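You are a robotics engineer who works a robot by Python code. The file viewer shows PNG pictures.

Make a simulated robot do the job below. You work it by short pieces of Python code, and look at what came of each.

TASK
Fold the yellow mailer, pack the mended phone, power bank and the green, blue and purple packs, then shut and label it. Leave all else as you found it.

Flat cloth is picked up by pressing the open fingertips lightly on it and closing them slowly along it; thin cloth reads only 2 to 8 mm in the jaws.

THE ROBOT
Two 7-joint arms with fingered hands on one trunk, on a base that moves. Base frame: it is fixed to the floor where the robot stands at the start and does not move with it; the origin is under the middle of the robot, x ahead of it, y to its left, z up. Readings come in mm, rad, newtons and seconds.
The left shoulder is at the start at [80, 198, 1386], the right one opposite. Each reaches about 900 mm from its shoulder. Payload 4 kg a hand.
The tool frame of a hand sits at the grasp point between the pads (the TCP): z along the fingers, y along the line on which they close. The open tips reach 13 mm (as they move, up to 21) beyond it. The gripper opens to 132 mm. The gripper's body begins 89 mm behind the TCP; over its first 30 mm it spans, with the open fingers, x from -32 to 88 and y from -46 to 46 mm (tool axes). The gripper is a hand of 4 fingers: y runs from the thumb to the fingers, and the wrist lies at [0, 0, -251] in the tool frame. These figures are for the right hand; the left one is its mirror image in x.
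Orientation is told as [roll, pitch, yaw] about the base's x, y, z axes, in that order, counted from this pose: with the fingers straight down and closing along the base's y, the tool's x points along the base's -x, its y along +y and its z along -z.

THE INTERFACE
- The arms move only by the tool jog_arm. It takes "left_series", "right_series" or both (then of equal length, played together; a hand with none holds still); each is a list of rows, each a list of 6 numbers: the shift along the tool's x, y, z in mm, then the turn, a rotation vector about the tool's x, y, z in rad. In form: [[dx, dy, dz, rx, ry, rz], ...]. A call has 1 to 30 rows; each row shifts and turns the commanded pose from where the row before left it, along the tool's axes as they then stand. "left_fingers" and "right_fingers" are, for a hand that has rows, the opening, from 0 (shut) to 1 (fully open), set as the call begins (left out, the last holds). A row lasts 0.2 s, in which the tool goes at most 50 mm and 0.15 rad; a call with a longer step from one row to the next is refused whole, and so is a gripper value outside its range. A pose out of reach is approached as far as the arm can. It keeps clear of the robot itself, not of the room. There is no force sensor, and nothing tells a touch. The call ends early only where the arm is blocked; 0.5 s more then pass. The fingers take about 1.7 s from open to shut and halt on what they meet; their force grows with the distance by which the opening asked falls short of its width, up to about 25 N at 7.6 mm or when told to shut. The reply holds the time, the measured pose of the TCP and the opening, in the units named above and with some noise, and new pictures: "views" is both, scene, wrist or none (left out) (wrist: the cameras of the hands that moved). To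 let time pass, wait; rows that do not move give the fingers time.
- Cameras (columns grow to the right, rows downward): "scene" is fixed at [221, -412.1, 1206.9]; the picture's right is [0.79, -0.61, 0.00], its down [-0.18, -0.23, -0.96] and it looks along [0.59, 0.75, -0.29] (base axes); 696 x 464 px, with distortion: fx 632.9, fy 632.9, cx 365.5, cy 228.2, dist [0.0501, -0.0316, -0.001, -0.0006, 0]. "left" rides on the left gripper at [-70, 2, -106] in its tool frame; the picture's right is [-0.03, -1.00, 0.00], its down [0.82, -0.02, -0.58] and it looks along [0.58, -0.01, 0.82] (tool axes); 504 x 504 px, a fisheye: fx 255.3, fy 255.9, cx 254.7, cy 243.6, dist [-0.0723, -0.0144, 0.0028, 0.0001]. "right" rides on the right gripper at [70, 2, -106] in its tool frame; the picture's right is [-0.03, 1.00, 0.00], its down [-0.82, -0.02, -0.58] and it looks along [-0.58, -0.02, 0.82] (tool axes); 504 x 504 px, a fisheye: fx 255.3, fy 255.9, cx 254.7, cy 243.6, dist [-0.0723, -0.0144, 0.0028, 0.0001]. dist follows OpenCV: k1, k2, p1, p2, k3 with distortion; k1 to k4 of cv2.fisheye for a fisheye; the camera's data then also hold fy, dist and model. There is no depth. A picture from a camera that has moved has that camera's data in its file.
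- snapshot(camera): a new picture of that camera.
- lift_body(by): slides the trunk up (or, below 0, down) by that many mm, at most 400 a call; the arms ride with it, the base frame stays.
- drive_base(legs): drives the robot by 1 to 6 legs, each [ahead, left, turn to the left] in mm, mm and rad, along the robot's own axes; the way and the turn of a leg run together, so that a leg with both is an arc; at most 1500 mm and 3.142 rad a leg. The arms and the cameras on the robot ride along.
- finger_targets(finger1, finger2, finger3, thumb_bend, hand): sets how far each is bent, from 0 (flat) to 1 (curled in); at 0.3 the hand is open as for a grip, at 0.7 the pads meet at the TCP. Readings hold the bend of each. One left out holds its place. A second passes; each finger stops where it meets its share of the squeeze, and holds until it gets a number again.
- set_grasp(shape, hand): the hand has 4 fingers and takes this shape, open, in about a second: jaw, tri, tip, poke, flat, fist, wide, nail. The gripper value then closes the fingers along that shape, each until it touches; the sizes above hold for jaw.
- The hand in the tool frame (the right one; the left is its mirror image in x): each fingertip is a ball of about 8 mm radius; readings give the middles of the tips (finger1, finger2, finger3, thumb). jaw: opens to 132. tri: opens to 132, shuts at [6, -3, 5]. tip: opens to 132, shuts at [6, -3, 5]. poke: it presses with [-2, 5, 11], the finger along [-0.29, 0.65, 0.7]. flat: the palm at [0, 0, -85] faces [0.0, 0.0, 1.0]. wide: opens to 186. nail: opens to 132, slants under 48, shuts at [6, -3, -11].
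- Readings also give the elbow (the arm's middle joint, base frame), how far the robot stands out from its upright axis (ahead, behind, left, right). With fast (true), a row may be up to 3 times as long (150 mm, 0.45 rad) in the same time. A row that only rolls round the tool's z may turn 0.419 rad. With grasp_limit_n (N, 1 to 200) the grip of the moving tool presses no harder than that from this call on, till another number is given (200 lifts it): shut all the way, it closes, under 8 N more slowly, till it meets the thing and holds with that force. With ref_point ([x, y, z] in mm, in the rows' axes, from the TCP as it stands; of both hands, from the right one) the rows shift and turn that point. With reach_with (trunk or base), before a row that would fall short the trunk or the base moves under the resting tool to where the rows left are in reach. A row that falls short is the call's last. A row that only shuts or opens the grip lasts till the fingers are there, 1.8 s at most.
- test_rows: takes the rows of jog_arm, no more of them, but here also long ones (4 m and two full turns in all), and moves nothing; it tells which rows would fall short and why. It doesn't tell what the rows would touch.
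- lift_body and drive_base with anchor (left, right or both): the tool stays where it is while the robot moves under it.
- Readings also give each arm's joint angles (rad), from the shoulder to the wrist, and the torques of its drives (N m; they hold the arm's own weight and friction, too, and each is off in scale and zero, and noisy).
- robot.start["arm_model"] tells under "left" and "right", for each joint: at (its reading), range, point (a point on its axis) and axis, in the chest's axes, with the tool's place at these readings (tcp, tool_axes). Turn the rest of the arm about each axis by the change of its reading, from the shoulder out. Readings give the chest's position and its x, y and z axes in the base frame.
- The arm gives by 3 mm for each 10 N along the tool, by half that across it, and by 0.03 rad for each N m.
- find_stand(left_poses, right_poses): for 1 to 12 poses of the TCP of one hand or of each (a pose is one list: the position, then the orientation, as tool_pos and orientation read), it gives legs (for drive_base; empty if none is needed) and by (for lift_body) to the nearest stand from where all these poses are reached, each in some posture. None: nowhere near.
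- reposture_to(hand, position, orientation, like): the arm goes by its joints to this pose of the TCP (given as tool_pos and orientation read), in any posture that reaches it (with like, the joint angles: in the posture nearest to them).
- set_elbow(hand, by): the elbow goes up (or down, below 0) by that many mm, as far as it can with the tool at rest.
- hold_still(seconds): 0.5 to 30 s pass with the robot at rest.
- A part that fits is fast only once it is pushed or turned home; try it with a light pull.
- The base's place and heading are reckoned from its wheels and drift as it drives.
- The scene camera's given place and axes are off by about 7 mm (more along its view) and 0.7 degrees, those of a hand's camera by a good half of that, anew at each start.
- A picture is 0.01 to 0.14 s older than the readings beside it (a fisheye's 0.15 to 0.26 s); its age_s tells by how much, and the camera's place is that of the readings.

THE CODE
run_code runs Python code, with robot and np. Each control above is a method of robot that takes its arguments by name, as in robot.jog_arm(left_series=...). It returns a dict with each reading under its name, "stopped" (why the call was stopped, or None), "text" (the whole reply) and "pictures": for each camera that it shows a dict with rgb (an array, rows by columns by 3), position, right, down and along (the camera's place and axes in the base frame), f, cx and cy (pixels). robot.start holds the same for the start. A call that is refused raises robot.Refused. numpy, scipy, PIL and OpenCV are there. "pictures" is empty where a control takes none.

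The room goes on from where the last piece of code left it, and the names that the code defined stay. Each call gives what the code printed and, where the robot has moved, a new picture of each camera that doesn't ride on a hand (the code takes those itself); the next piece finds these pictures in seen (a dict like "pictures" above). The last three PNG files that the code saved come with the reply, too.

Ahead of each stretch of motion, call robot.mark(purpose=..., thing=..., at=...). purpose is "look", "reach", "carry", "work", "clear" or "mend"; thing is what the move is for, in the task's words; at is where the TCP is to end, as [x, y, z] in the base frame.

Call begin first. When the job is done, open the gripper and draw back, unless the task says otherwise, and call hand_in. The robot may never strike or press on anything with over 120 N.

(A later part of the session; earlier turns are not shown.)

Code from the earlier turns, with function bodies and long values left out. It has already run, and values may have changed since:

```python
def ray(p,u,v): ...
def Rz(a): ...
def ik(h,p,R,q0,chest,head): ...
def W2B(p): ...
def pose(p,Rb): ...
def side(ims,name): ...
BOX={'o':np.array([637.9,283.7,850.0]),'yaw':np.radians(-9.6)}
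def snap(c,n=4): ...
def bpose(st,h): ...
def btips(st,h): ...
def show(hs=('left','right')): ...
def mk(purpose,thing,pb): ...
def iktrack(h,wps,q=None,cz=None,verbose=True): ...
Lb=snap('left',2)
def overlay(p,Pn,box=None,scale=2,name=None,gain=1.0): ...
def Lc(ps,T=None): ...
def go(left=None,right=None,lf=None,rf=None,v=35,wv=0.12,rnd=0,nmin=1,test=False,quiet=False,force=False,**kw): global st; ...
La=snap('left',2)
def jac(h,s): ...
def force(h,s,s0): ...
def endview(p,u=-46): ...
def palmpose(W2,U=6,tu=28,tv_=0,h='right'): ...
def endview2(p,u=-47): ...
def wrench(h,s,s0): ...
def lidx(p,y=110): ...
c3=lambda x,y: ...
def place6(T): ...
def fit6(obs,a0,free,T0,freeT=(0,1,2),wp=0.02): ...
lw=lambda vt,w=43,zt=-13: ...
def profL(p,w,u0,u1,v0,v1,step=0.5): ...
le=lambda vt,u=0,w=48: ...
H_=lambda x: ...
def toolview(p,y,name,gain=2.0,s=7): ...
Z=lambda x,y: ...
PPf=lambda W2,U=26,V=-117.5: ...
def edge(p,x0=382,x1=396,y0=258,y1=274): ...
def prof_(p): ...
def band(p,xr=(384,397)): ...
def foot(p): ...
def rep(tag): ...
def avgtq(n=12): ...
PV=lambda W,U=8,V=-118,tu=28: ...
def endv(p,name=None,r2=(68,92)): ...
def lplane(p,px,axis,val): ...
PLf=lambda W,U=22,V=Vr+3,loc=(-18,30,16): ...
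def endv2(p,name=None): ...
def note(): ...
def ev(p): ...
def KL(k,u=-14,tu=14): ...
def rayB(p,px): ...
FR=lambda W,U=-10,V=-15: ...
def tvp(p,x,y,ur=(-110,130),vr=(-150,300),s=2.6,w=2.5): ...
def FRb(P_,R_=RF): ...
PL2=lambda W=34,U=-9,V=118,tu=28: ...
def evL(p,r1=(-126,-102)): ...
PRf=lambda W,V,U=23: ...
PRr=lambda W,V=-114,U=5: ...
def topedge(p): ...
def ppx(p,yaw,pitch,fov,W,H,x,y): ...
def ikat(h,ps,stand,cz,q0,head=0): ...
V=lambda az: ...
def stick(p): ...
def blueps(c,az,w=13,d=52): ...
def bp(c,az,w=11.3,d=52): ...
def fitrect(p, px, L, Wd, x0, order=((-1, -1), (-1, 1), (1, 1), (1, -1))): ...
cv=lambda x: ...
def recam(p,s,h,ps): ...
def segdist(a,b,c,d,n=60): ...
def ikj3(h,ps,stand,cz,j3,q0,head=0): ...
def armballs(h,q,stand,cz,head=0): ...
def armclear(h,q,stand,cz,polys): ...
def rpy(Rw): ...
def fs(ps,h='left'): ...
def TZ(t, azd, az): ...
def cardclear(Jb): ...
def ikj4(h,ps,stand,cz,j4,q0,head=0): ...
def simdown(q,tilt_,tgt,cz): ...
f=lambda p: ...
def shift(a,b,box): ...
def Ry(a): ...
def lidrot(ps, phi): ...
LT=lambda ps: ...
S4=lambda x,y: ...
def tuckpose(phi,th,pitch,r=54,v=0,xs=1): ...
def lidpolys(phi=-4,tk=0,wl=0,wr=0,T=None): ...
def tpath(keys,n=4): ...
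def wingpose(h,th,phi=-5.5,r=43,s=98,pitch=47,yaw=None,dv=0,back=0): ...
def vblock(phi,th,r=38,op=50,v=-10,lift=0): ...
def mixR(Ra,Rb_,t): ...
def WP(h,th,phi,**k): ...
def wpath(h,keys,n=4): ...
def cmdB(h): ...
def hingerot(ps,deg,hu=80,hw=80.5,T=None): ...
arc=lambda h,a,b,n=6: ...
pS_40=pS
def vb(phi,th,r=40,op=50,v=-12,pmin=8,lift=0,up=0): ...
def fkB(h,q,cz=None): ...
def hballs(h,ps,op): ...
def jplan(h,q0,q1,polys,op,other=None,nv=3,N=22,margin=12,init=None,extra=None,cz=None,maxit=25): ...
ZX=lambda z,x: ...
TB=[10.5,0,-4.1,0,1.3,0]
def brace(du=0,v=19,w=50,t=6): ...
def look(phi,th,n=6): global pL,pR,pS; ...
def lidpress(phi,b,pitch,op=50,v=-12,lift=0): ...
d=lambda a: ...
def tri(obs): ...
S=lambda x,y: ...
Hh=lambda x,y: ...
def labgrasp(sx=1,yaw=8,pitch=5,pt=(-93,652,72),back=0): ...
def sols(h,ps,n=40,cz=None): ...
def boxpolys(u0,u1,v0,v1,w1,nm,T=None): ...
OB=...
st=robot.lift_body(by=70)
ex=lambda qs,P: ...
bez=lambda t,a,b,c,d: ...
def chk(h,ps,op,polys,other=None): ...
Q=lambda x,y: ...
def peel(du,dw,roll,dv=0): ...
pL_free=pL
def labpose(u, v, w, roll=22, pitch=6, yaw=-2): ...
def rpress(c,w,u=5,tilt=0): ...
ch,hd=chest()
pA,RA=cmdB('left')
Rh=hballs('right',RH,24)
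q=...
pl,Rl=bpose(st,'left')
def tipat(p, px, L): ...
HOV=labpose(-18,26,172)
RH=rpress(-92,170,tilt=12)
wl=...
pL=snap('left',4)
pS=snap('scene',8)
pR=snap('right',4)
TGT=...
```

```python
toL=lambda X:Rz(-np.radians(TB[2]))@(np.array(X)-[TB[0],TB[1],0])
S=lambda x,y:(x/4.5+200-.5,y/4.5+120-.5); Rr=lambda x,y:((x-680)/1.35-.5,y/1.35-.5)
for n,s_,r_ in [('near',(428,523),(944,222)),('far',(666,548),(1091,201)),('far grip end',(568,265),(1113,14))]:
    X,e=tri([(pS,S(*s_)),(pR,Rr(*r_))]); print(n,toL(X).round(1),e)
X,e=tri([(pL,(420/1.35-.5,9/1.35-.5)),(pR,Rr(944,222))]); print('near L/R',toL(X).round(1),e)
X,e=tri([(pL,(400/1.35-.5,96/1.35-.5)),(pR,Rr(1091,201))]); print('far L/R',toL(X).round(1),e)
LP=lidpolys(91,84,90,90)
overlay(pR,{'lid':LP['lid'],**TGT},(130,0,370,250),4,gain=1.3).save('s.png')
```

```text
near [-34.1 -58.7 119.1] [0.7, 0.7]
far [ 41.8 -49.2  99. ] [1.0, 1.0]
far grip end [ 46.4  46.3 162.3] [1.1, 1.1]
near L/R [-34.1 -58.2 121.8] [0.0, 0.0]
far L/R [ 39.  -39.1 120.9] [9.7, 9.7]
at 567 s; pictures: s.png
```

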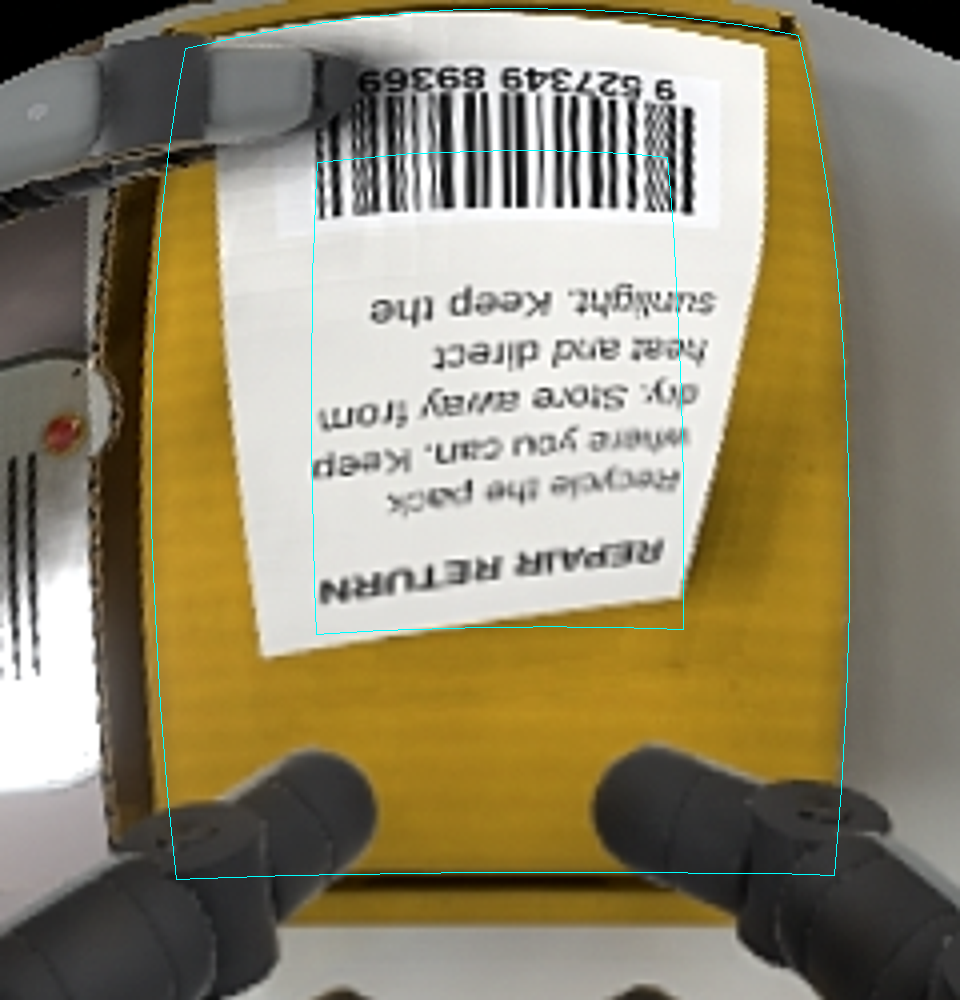

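```python
L1=labpose(-16.5,18,152,pitch=4,yaw=-2.5); L2=labpose(-16.5,26,133,pitch=3.5,yaw=-2.5)
R1=rpress(-66,125,tilt=-4)
print(chk('left',L2,0,OB,hballs('right',rpress(-61,91,tilt=-4),26)),chk('left',L2,14,OB,hballs('right',R1,26)))
mk('carry','label (lay its free edge on the lid)',L2[0])
go(left=[L1,L2],right=[rpress(-80,148,tilt=4),R1],v=9,wv=0.05)
def look2():
    global pL,pS,pR
    pL=snap('left',4); pS=snap('scene',8); pR=snap('right',4)
    side([overlay(pL,{},None,1.35,gain=1.3),overlay(pR,TGT,None,1.35)],'h.png')
    overlay(pS,TGT,(200,140,420,320),4.5,gain=1.3).save('s.png')
look2()
```

```text
boxtop:8 table:89 other:31 boxtop:5 table:86 other:39
left tcp [ -7.7  44.  140.8] z [ 0.99 -0.09 -0.05] x [0.11 0.92 0.38] err [-0.5 -0.1  0.8] 0.004 w 0.1 q [-0.64 -0.74  0.85  1.35 -1.45 -0.73  1.5 ]
right tcp [ 11.9 -67.6 127.9] z [-0.   -0.07 -1.  ] x [ 0.07  1.   -0.07] err [ 1.2 -1.4  2.9] 0.002 w 25.7 q [-0.33  0.13  1.11  0.62  0.84 -2.4   1.21]
t 568.3 chest [119.6, 406.1, 1362.3] stopped None
at 568 s; pictures: scene, h.png, s.png
```

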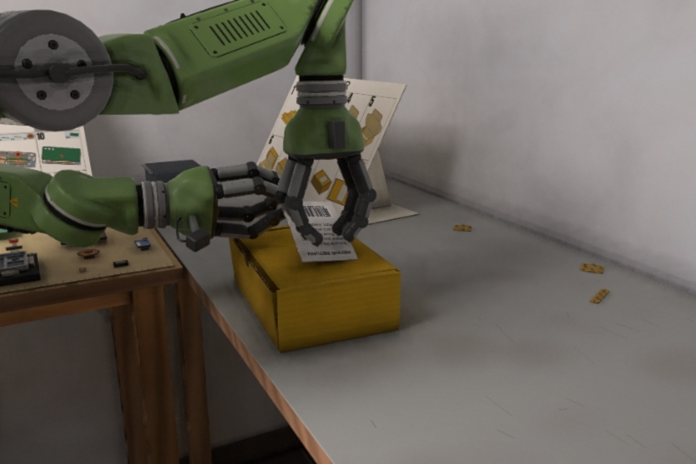

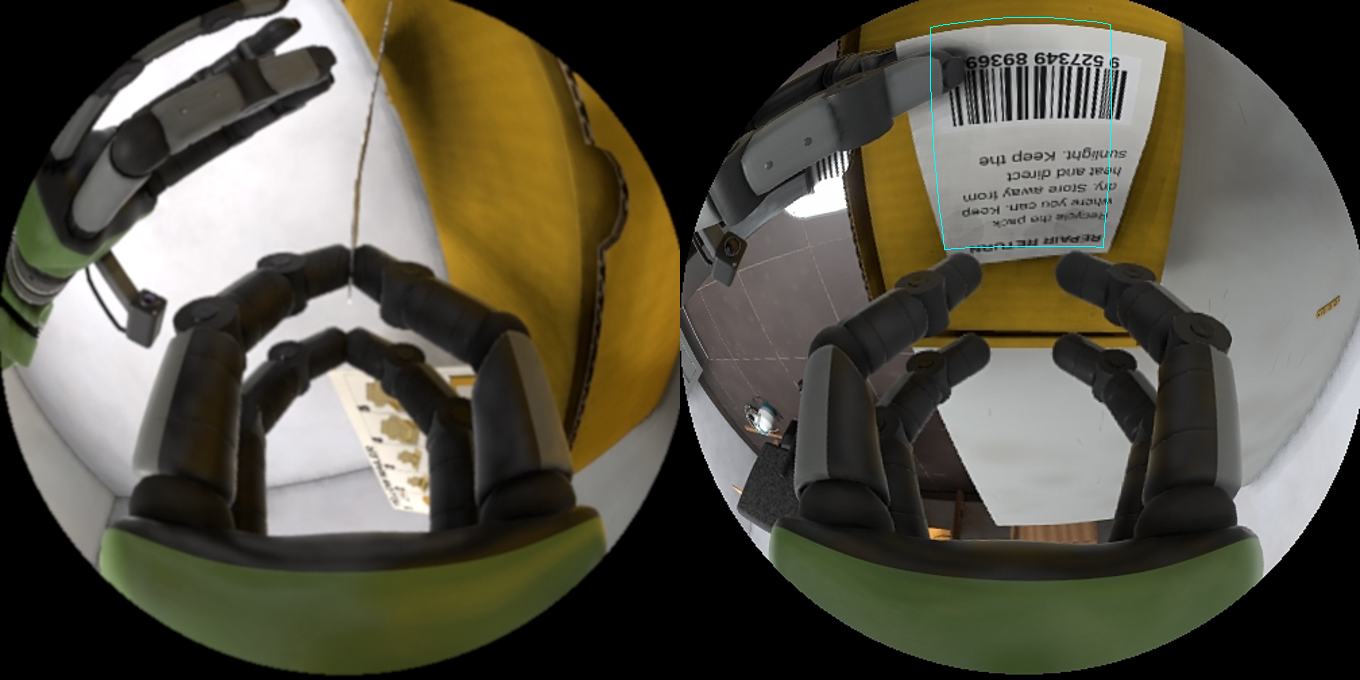

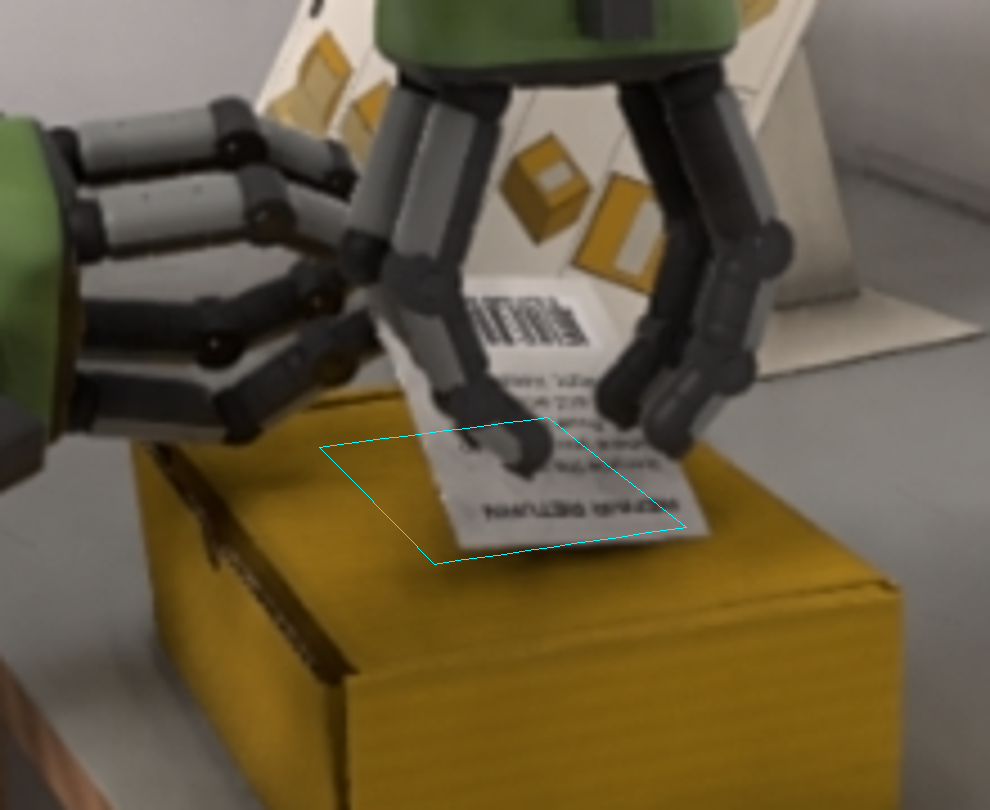

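```python
s0=st
R2=rpress(-64,89.5,u=7,tilt=-4)
mk('work','label (press its end on the lid)',R2[0])
go(right=[rpress(-64,100,u=7,tilt=-4),R2],v=7,wv=0.05)
print(force('right',st,s0),force('left',st,s0),np.array([toL(x) for x in btips(st,'right')]).round(1))
look2()
```

```text
right tcp [ 13.2 -65.3  95.2] z [-0.   -0.07 -1.  ] x [ 0.08  0.99 -0.07] err [ 0.3 -1.   5.7] 0.006 w 26.6 q [-0.33  0.15  1.01  0.64  0.77 -2.29  1.14]
t 570.1 chest [118.4, 406.0, 1363.6] stopped None
(array([ 2.9, -0.7, -8.6]), 9.1) (array([5.1, 0.8, 0.8]), 5.2) [[ 27.4 -47.4  90.2]
 [ 28.7 -83.2  91.5]
 [-12.9 -83.4  91.2]
 [-14.1 -46.6  89.6]]
at 570 s; pictures: scene, h.png, s.png
```

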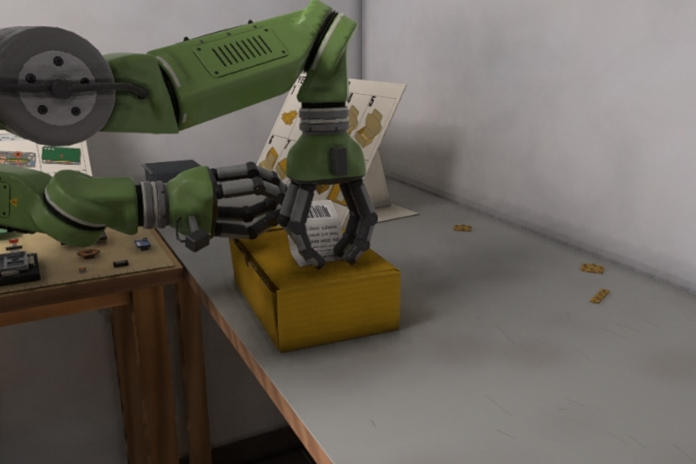

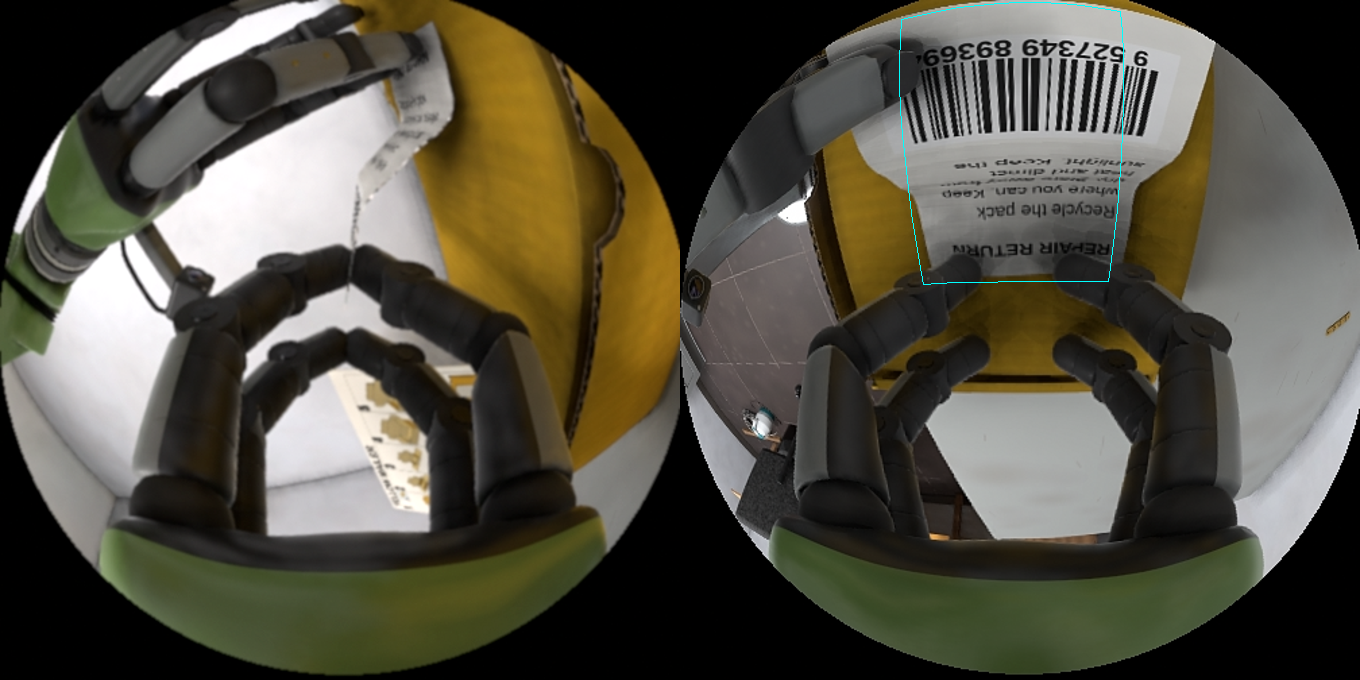

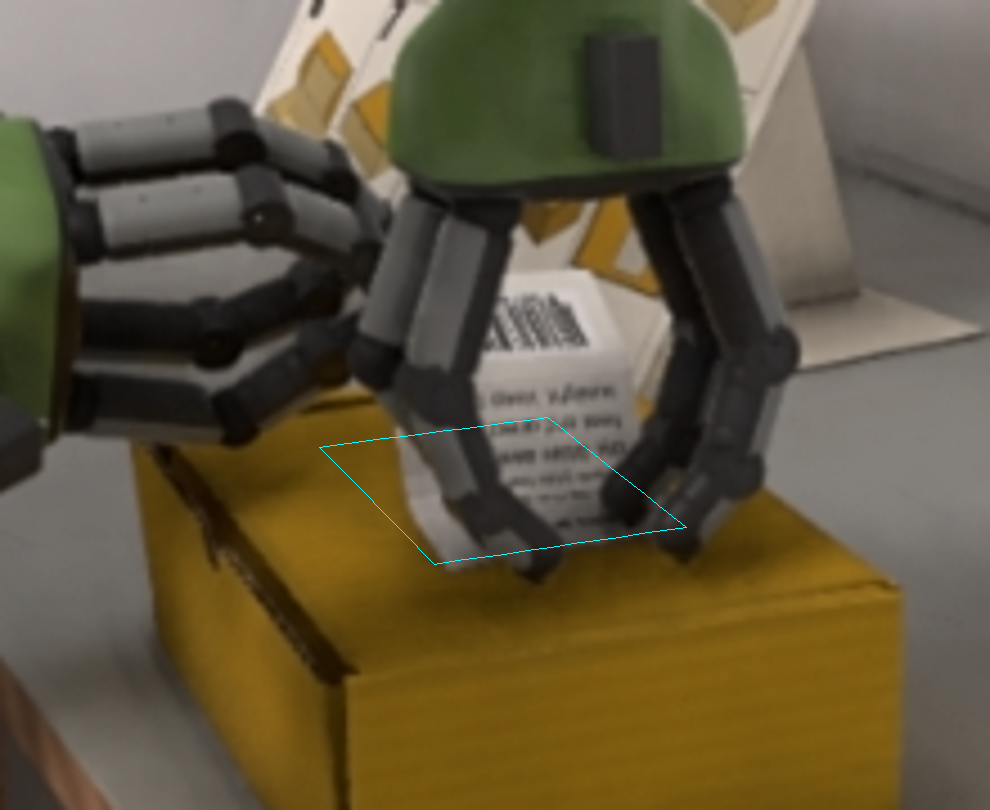

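```python
La=labpose(-17,30,133.5,pitch=3.5,yaw=-2.5); Lb=labpose(-50,40,138,pitch=4,yaw=0); Lc=labpose(-62,110,160,roll=15,pitch=8,yaw=14); Ld=labpose(-50,185,180,roll=10,pitch=12,yaw=26)
q=iktrack('left',[La,Lb,Lc,Ld])
for ps in [La,Lb,Lc,Ld]: print(chk('left',ps,16,OB,hballs('right',rpress(30,92),26)))
P=go(left=[La,La,Lb,Lc,Ld],v=16,test=True)
mk('clear','label (let go)',Lb[0])
go(left=[La],lf=16,nmin=2,v=3,quiet=True,grasp_limit_n=200)
print(st['left_gripper_width'])
go(left=[Lb],v=12)
look2()
```

```text
Traceback (most recent call last):
  File "code331", line 1, in <module>
    La=labpose(-17,30,133.5,pitch=3.5,yaw=-2.5); Lb=labpose(-50,40,138,pitch=4,yaw=0); Lc=labpose(-62,110,160,roll=15,pitch=8,yaw=14); Ld=labpose(-50,185,180,roll=10,pitch=12,yaw=26)
                                                                                                                                          ~~~~~~~^^^^^^^^^^^^^^^^^^^^^^^^^^^^^^^^^^^^^
  File "code324", line 5, in labpose
    return LT((np.array([u,v,w],float)-Rb@[-18,0,5],Rb))
  File "code273", line 15, in <lambda>
    LT=lambda ps:Lc(ps,TB)
                 ~~^^^^^^^
TypeError: 'tuple' object is not callable
at 570 s; pictures: none, as the robot has not moved
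```

```python
def Lc(ps,T):
    Rz_=Rz(np.radians(T[2])); return (Rz_@np.array(ps[0],float)+[T[0],T[1],0],Rz_@ps[1])
chkp=labpose(-18,26,160)[0]; print(chkp); assert np.abs(chkp-[-8.79,44.15,167.23]).max()<0.1
wA=labpose(-17,30,133.5,pitch=3.5,yaw=-2.5); wB=labpose(-50,40,138,pitch=4,yaw=0); wC=labpose(-62,110,160,roll=15,pitch=8,yaw=14); wD=labpose(-50,185,180,roll=10,pitch=12,yaw=26)
q=iktrack('left',[wA,wB,wC,wD])
for ps in [wA,wB,wC,wD]: print(chk('left',ps,16,OB,hballs('right',rpress(30,92),26)))
P=go(left=[wA,wB,wC,wD],v=16,test=True)
mk('clear','label (let go)',wB[0])
go(left=[wA],lf=16,nmin=2,v=3,quiet=True,grasp_limit_n=200)
print(st['left_gripper_width'])
assert st['left_gripper_width']>8
go(left=[wB],v=12)
look2()
```

```text
[ -8.79  44.15 167.23]
left [ -7.  48. 141.] [-0.62 -0.75  0.85  1.35 -1.46 -0.71  1.5 ] 0.0 0.0 elbow [-486.  264.  227.] wrist [-257.   71.  155.]
left [-40.  60. 145.] [-0.72 -0.85  0.86  1.43 -1.38 -0.88  1.53] 0.0 0.0 elbow [-498.  286.  235.] wrist [-291.   72.  161.]
left [-51. 130. 165.] [-0.71 -0.94  0.94  1.54 -1.11 -1.18  1.59] 0.0 0.0 elbow [-508.  295.  247.] wrist [-295.   79.  199.]
left [-37. 203. 184.] [-0.52 -0.96  1.01  1.58 -0.95 -1.24  1.54] 0.0 0.0 elbow [-515.  276.  252.] wrist [-262.  102.  236.]
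boxtop:5 table:86 other:-12
boxtop:18 table:91 other:-1
boxtop:45 table:115 other:40
boxtop:74 table:139 other:68
13 rows every row is in reach
5.9
Traceback (most recent call last):
  File "code332", line 11, in <module>
    assert st['left_gripper_width']>8
           ^^^^^^^^^^^^^^^^^^^^^^^^^^
AssertionError
at 571 s; pictures: scene
```

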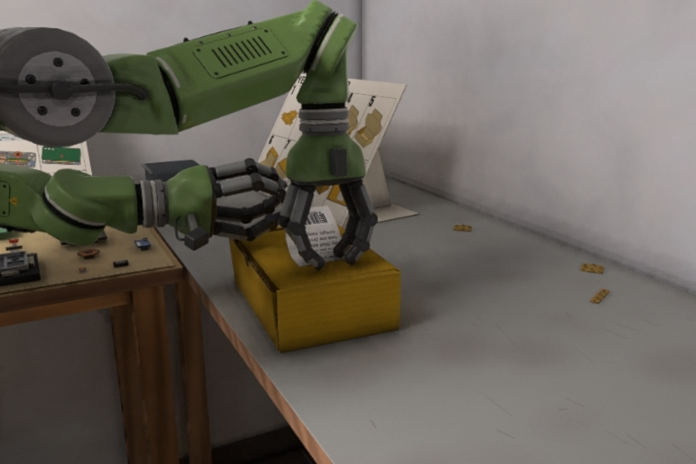

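```python
look2()
```

```text
at 571 s; pictures: h.png, s.png
```

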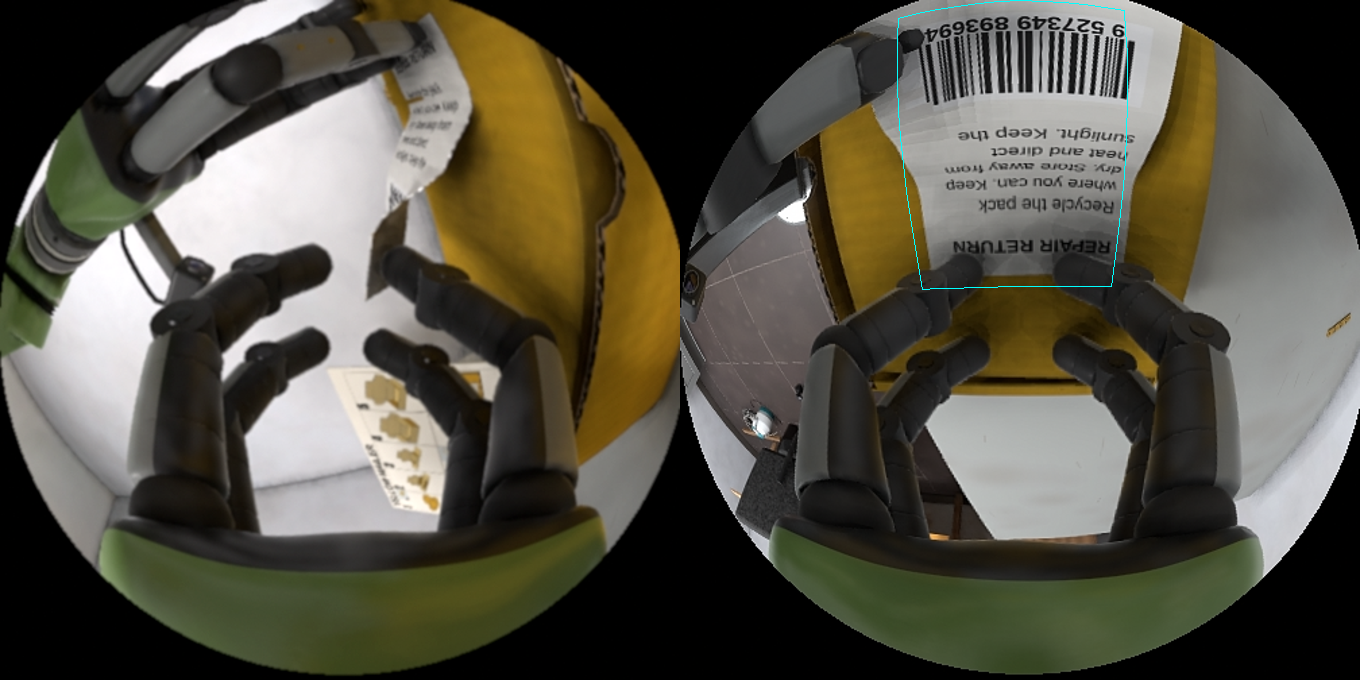

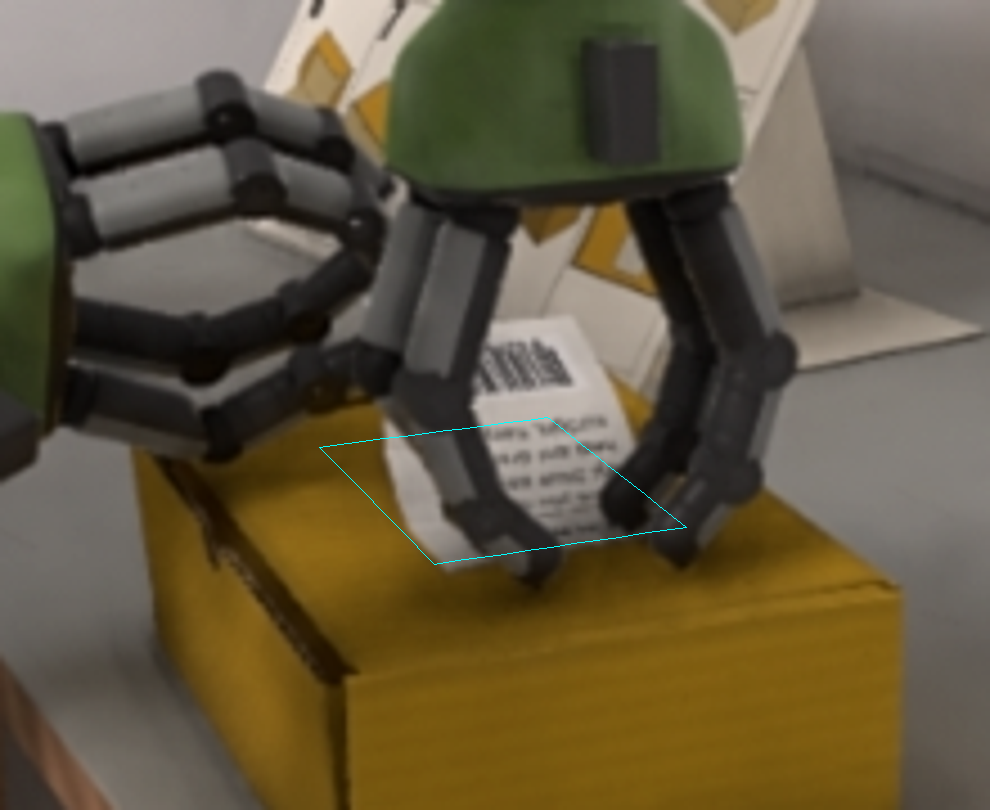

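```python
wB=labpose(-42,52,138,pitch=4,yaw=0)
mk('clear','label (let go)',wD[0])
go(left=[wB,wC,wD],v=20)
print(force('right',st,s0),np.array([toL(x) for x in btips(st,'right')]).round(1))
look2()
```

```text
left tcp [-36.8 203.4 184.9] z [ 0.9   0.4  -0.21] x [-0.36  0.91  0.18] err [0.4 0.8 0.8] 0.005 w 17.8 q [-0.52 -0.95  0.99  1.61 -0.94 -1.24  1.52]
t 573.8 chest [118.4, 406.4, 1363.6] stopped None
(array([ 2.2,  0.6, -7.2]), 7.5) [[ 28.2 -47.5  87.7]
 [ 28.9 -82.8  90.9]
 [-12.7 -83.   90.5]
 [-13.2 -47.1  87.6]]
at 574 s; pictures: scene, h.png, s.png
```

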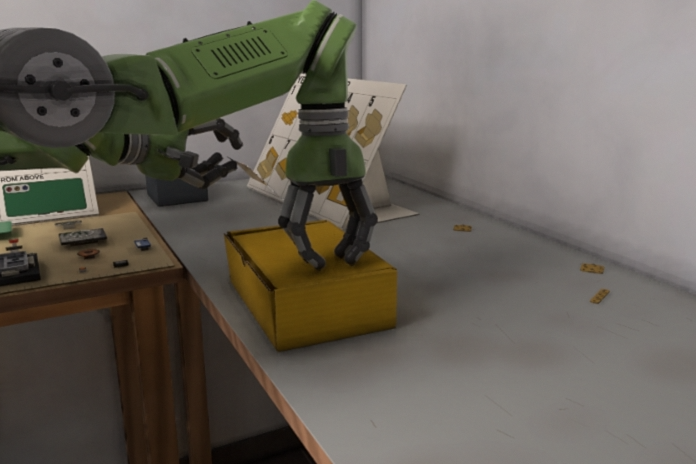

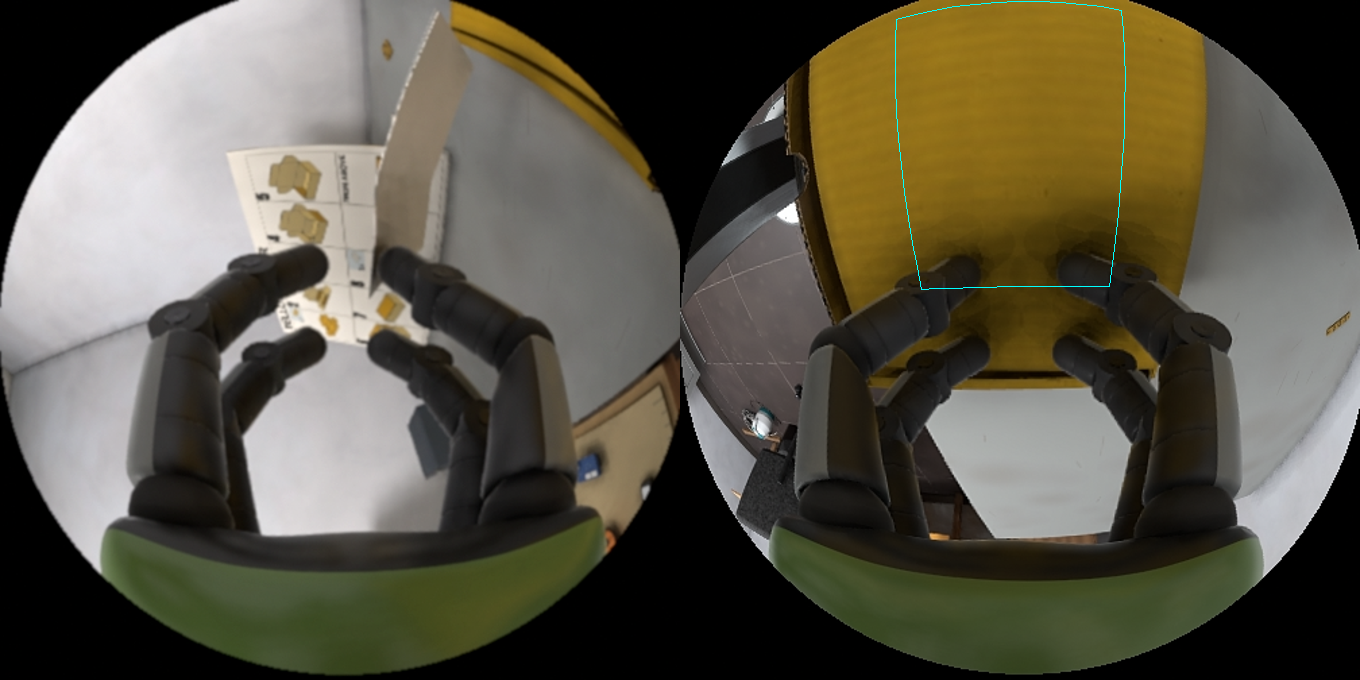

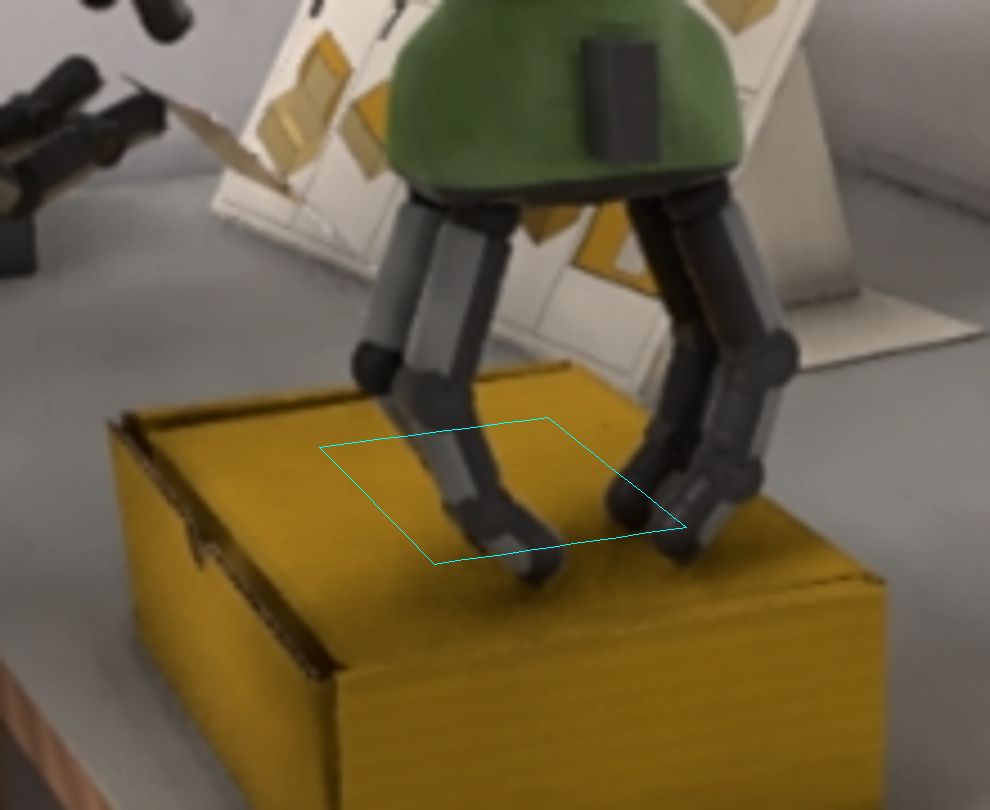

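```python
pL=snap('left',8); pS=snap('scene',16); pR=snap('right',6)
a=overlay(pL,{},(230,0,400,260),3.6,gain=1.4); b=overlay(pS,{},(195,125,295,215),7.5,gain=1.5); side([a,b],'s.png')
print(np.array([toL(x) for x in btips(st,'left')]).round(1)); show()
BP=boxpolys(-80,81,-119,119,79,'box',TB)
overlay(pR,BP,None,2).save('h.png')
```

```text
[[-45.9 184.6 195.8]
 [-60.4 217.1 202.6]
 [-70.  218.7 171.7]
 [-53.9 186.5 163.6]]
left tcp [-36.8 203.4 184.9] z [ 0.9   0.4  -0.21] x [-0.36  0.91  0.18] err [0.4 0.8 0.8] 0.005 w 17.8 q [-0.52 -0.95  0.99  1.61 -0.94 -1.24  1.52]
right tcp [ 13.4 -64.9  94.5] z [-0.   -0.07 -1.  ] x [ 0.07  0.99 -0.07] err [ 0.5 -0.5  5. ] 0.004 w 25.2 q [-0.33  0.15  1.    0.65  0.76 -2.29  1.14]
t 573.8 chest [118.4, 406.4, 1363.6] stopped None
at 574 s; pictures: s.png, h.png
```

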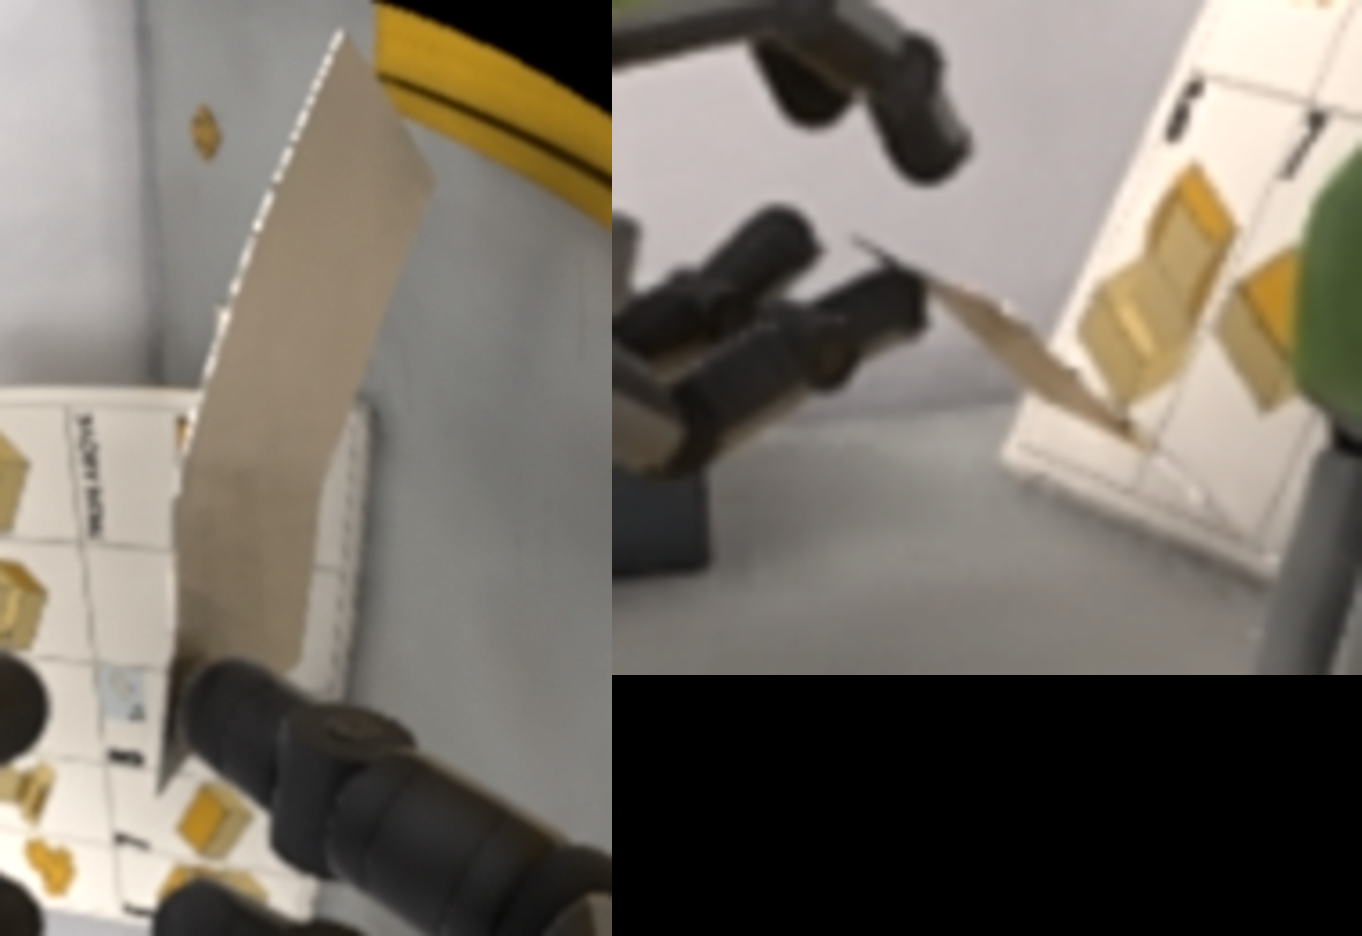

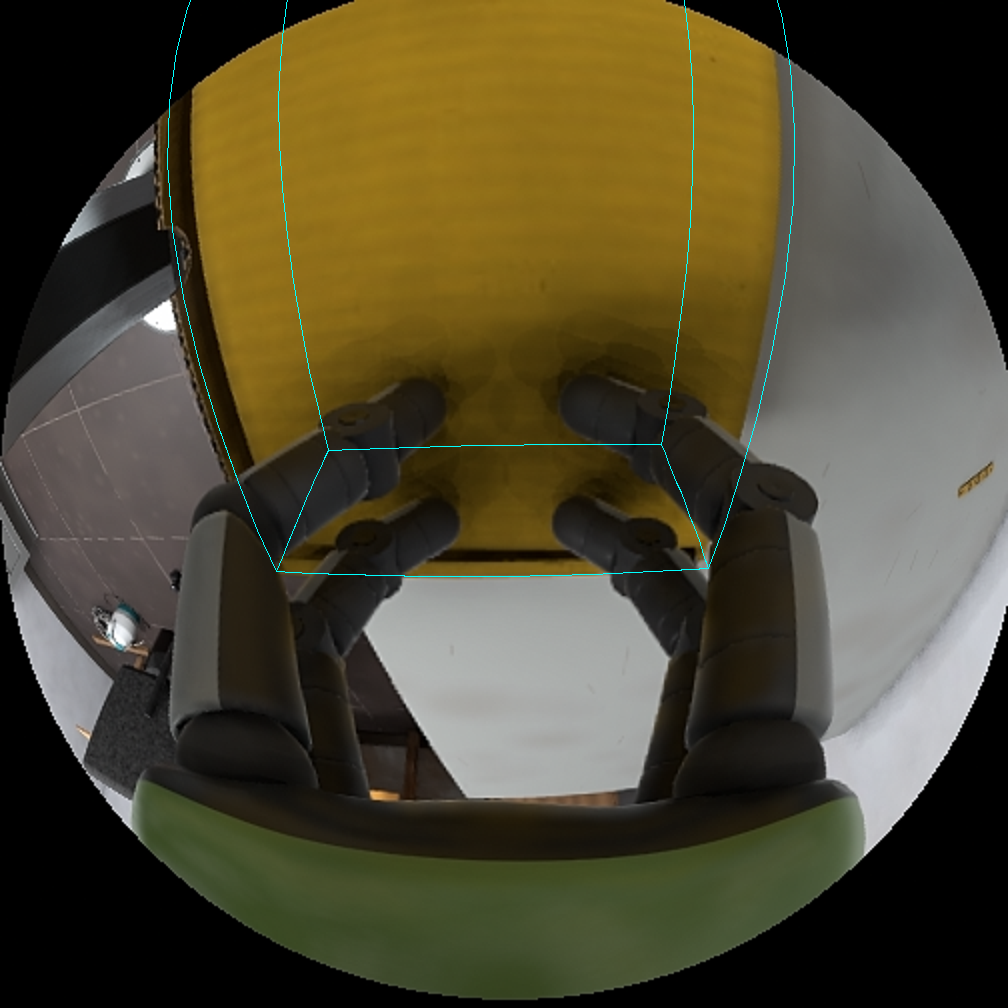

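```python
pl,Rl=bpose(st,'left')
Lq=lambda x,y:(x/3.6+230-.5,y/3.6-.5); S=lambda x,y:((x-612)/7.5+195-.5,y/7.5+125-.5)
LC={}
for n,l_,s_ in [('near grip',(160,792),(855,237)),('near free',(342,32),(1145,447)),('far free',(435,182),(1245,535)),('far grip',(295,668),(1030,335))]:
    X,e=tri([(pL,Lq(*l_)),(pS,S(*s_))]); LC[n]=Rl.T@(X-pl); print(n,X,e,LC[n].round(1))
print(Rl.T@(btips(st,'left')[3]-pl))
# box shift from the scene pictures
a=overlay(pS_40,{},(215,210,415,360),3.4,gain=1.5); 
TB2=[6.5,1.5,-3.3,0,1.3,0]
b=overlay(pS,boxpolys(-80,81,-119,119,79,'box',[TB2[0]-2.5,TB2[1]-2,TB2[2]-0.5]),(215,210,415,360),3.4,gain=1.5); 
a=overlay(pS_40,boxpolys(-80,81,-119,119,79,'box',[TB[0]-2.5,TB[1]-2,TB[2]-0.5]),(215,210,415,360),3.4,gain=1.5)
side([a,b],'s.png')
overlay(pR,boxpolys(-80,81,-119,119,79,'box',TB2),None,2).save('h.png')
```

```text
near grip [-33.2 198.5 176.1] [0.2, 0.2] [-7.4 -7.1  3.1]
near free [ -9.6  97.2 148.1] [2.4, 2.4] [-113.5  -19.6  -10.1]
far free [ 18.1 124.5 119.2] [5.1, 5.1] [-103.7  -42.6   31.5]
far grip [  8.2 223.6 141.7] [5.5, 5.5] [ -5.5 -31.7  57.2]
[-18.6 -17.6   5.2]
at 574 s; pictures: s.png, h.png
```

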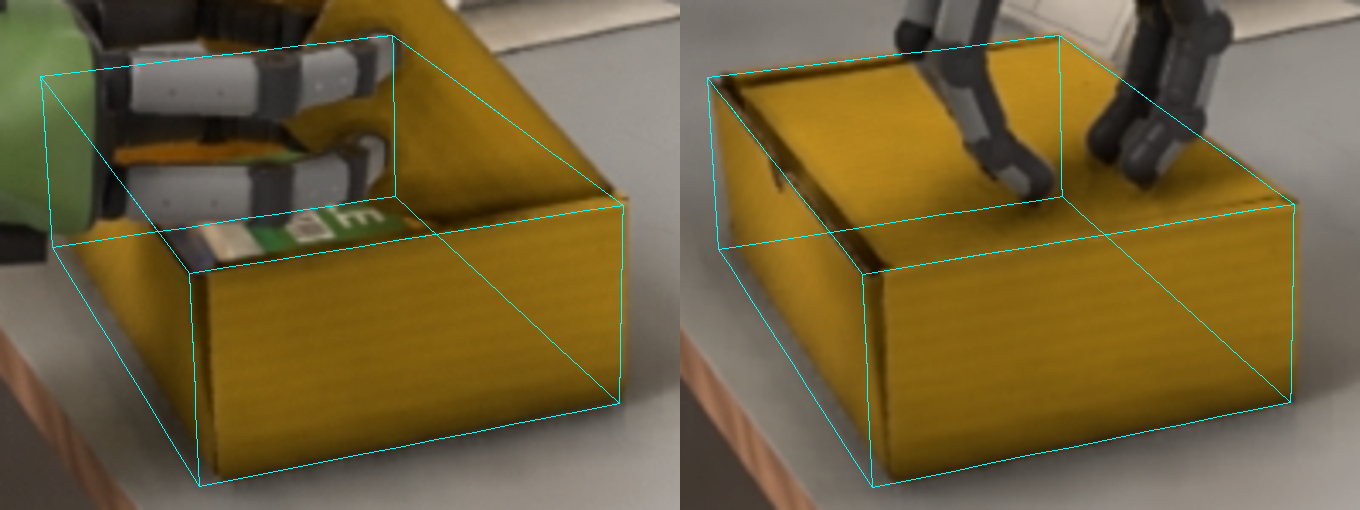

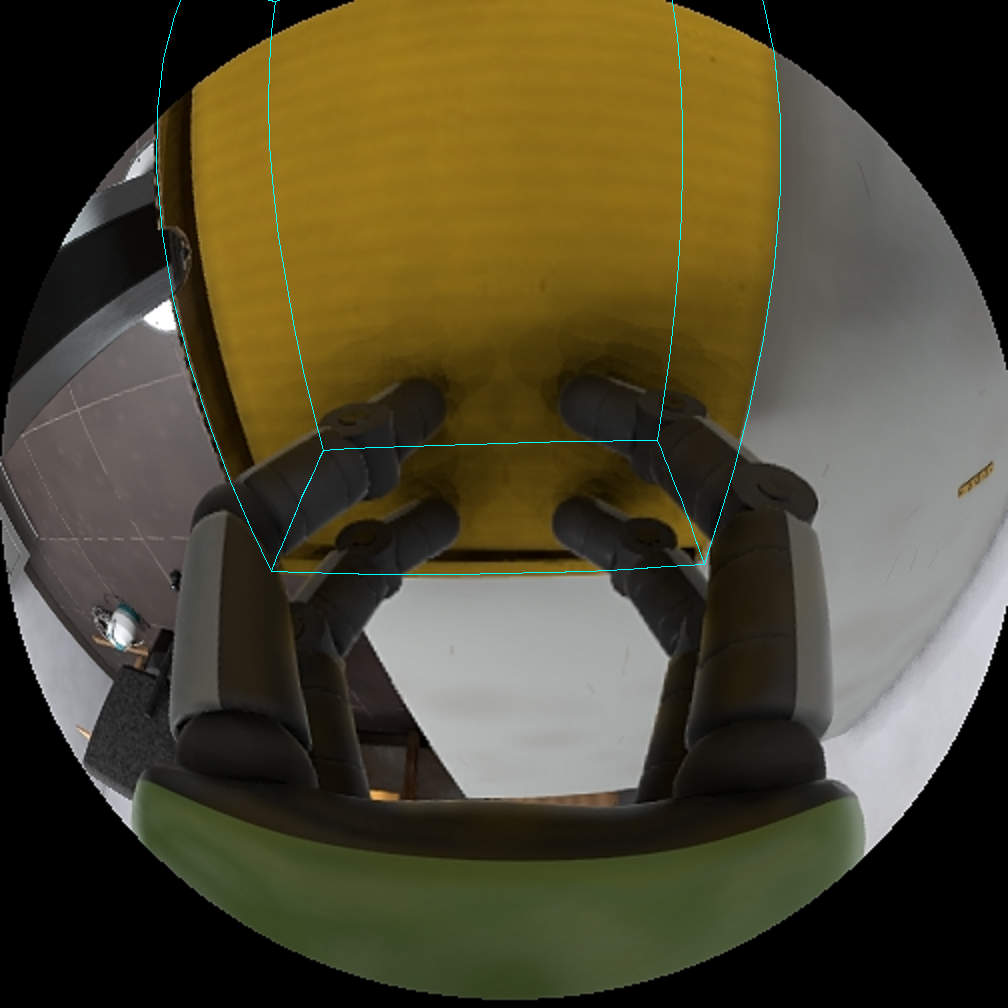

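```python
TB=[6.3,1.5,-3.3,0,1.3,0]
OB.update(boxpolys(-84,81,-119,119,81,'box',TB))
TGT={'t':np.array([LT((np.array(p,float),np.eye(3)))[0] for p in [(-32.5,-57.5,80),(43.5,-57.5,80),(43.5,57.5,80),(-32.5,57.5,80)]])}
HOV=labpose(-17,18,170,pitch=4,yaw=-2.5); mid=labpose(-32,100,184,roll=17,pitch=7,yaw=11)
RH=rpress(-84,152,u=8,tilt=4)
print(chk('left',HOV,0,OB,hballs('right',RH,26)))
iktrack('left',[mid,HOV])
pr,Rr_=cmdB('right')
mk('mend','label (bring it back over the lid)',HOV[0])
go(left=[mid,HOV],right=[(pr+[0,-2,28],Rr_),RH],lf=0,v=22,wv=0.07,grasp_limit_n=20)
print(np.array([toL(x) for x in btips(st,'left')]).round(1))
look2()
```

```text
boxtop:45 table:126 other:58
left [-27. 119. 190.] [-0.64 -0.9   0.96  1.55 -1.11 -1.06  1.42] 0.0 0.0 elbow [-502.  281.  244.] wrist [-273.   77.  219.]
left [-13.  37. 177.] [-0.68 -0.79  0.91  1.44 -1.27 -0.8   1.34] 0.0 0.0 elbow [-483.  267.  233.] wrist [-263.   56.  193.]
left tcp [-13.5  36.5 176.5] z [ 1.   -0.07 -0.07] x [0.09 0.92 0.37] err [-0.5 -1.  -0.6] 0.005 w 5.8 q [-0.69 -0.78  0.9   1.47 -1.24 -0.82  1.31]
right tcp [  9.2 -84.8 153.5] z [ 0.    0.07 -1.  ] x [0.06 1.   0.07] err [-0.3 -1.9  1.5] 0.004 w 25.2 q [-0.22  0.07  1.24  0.62  1.03 -2.46  1.18]
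t 576.5 chest [119.7, 405.6, 1360.7] stopped None
[[-20.3  17.5 168.8]
 [-16.7  48.6 187.5]
 [-17.1  52.9 177.2]
 [-20.2  20.7 159.4]]
at 576 s; pictures: scene, h.png, s.png
```

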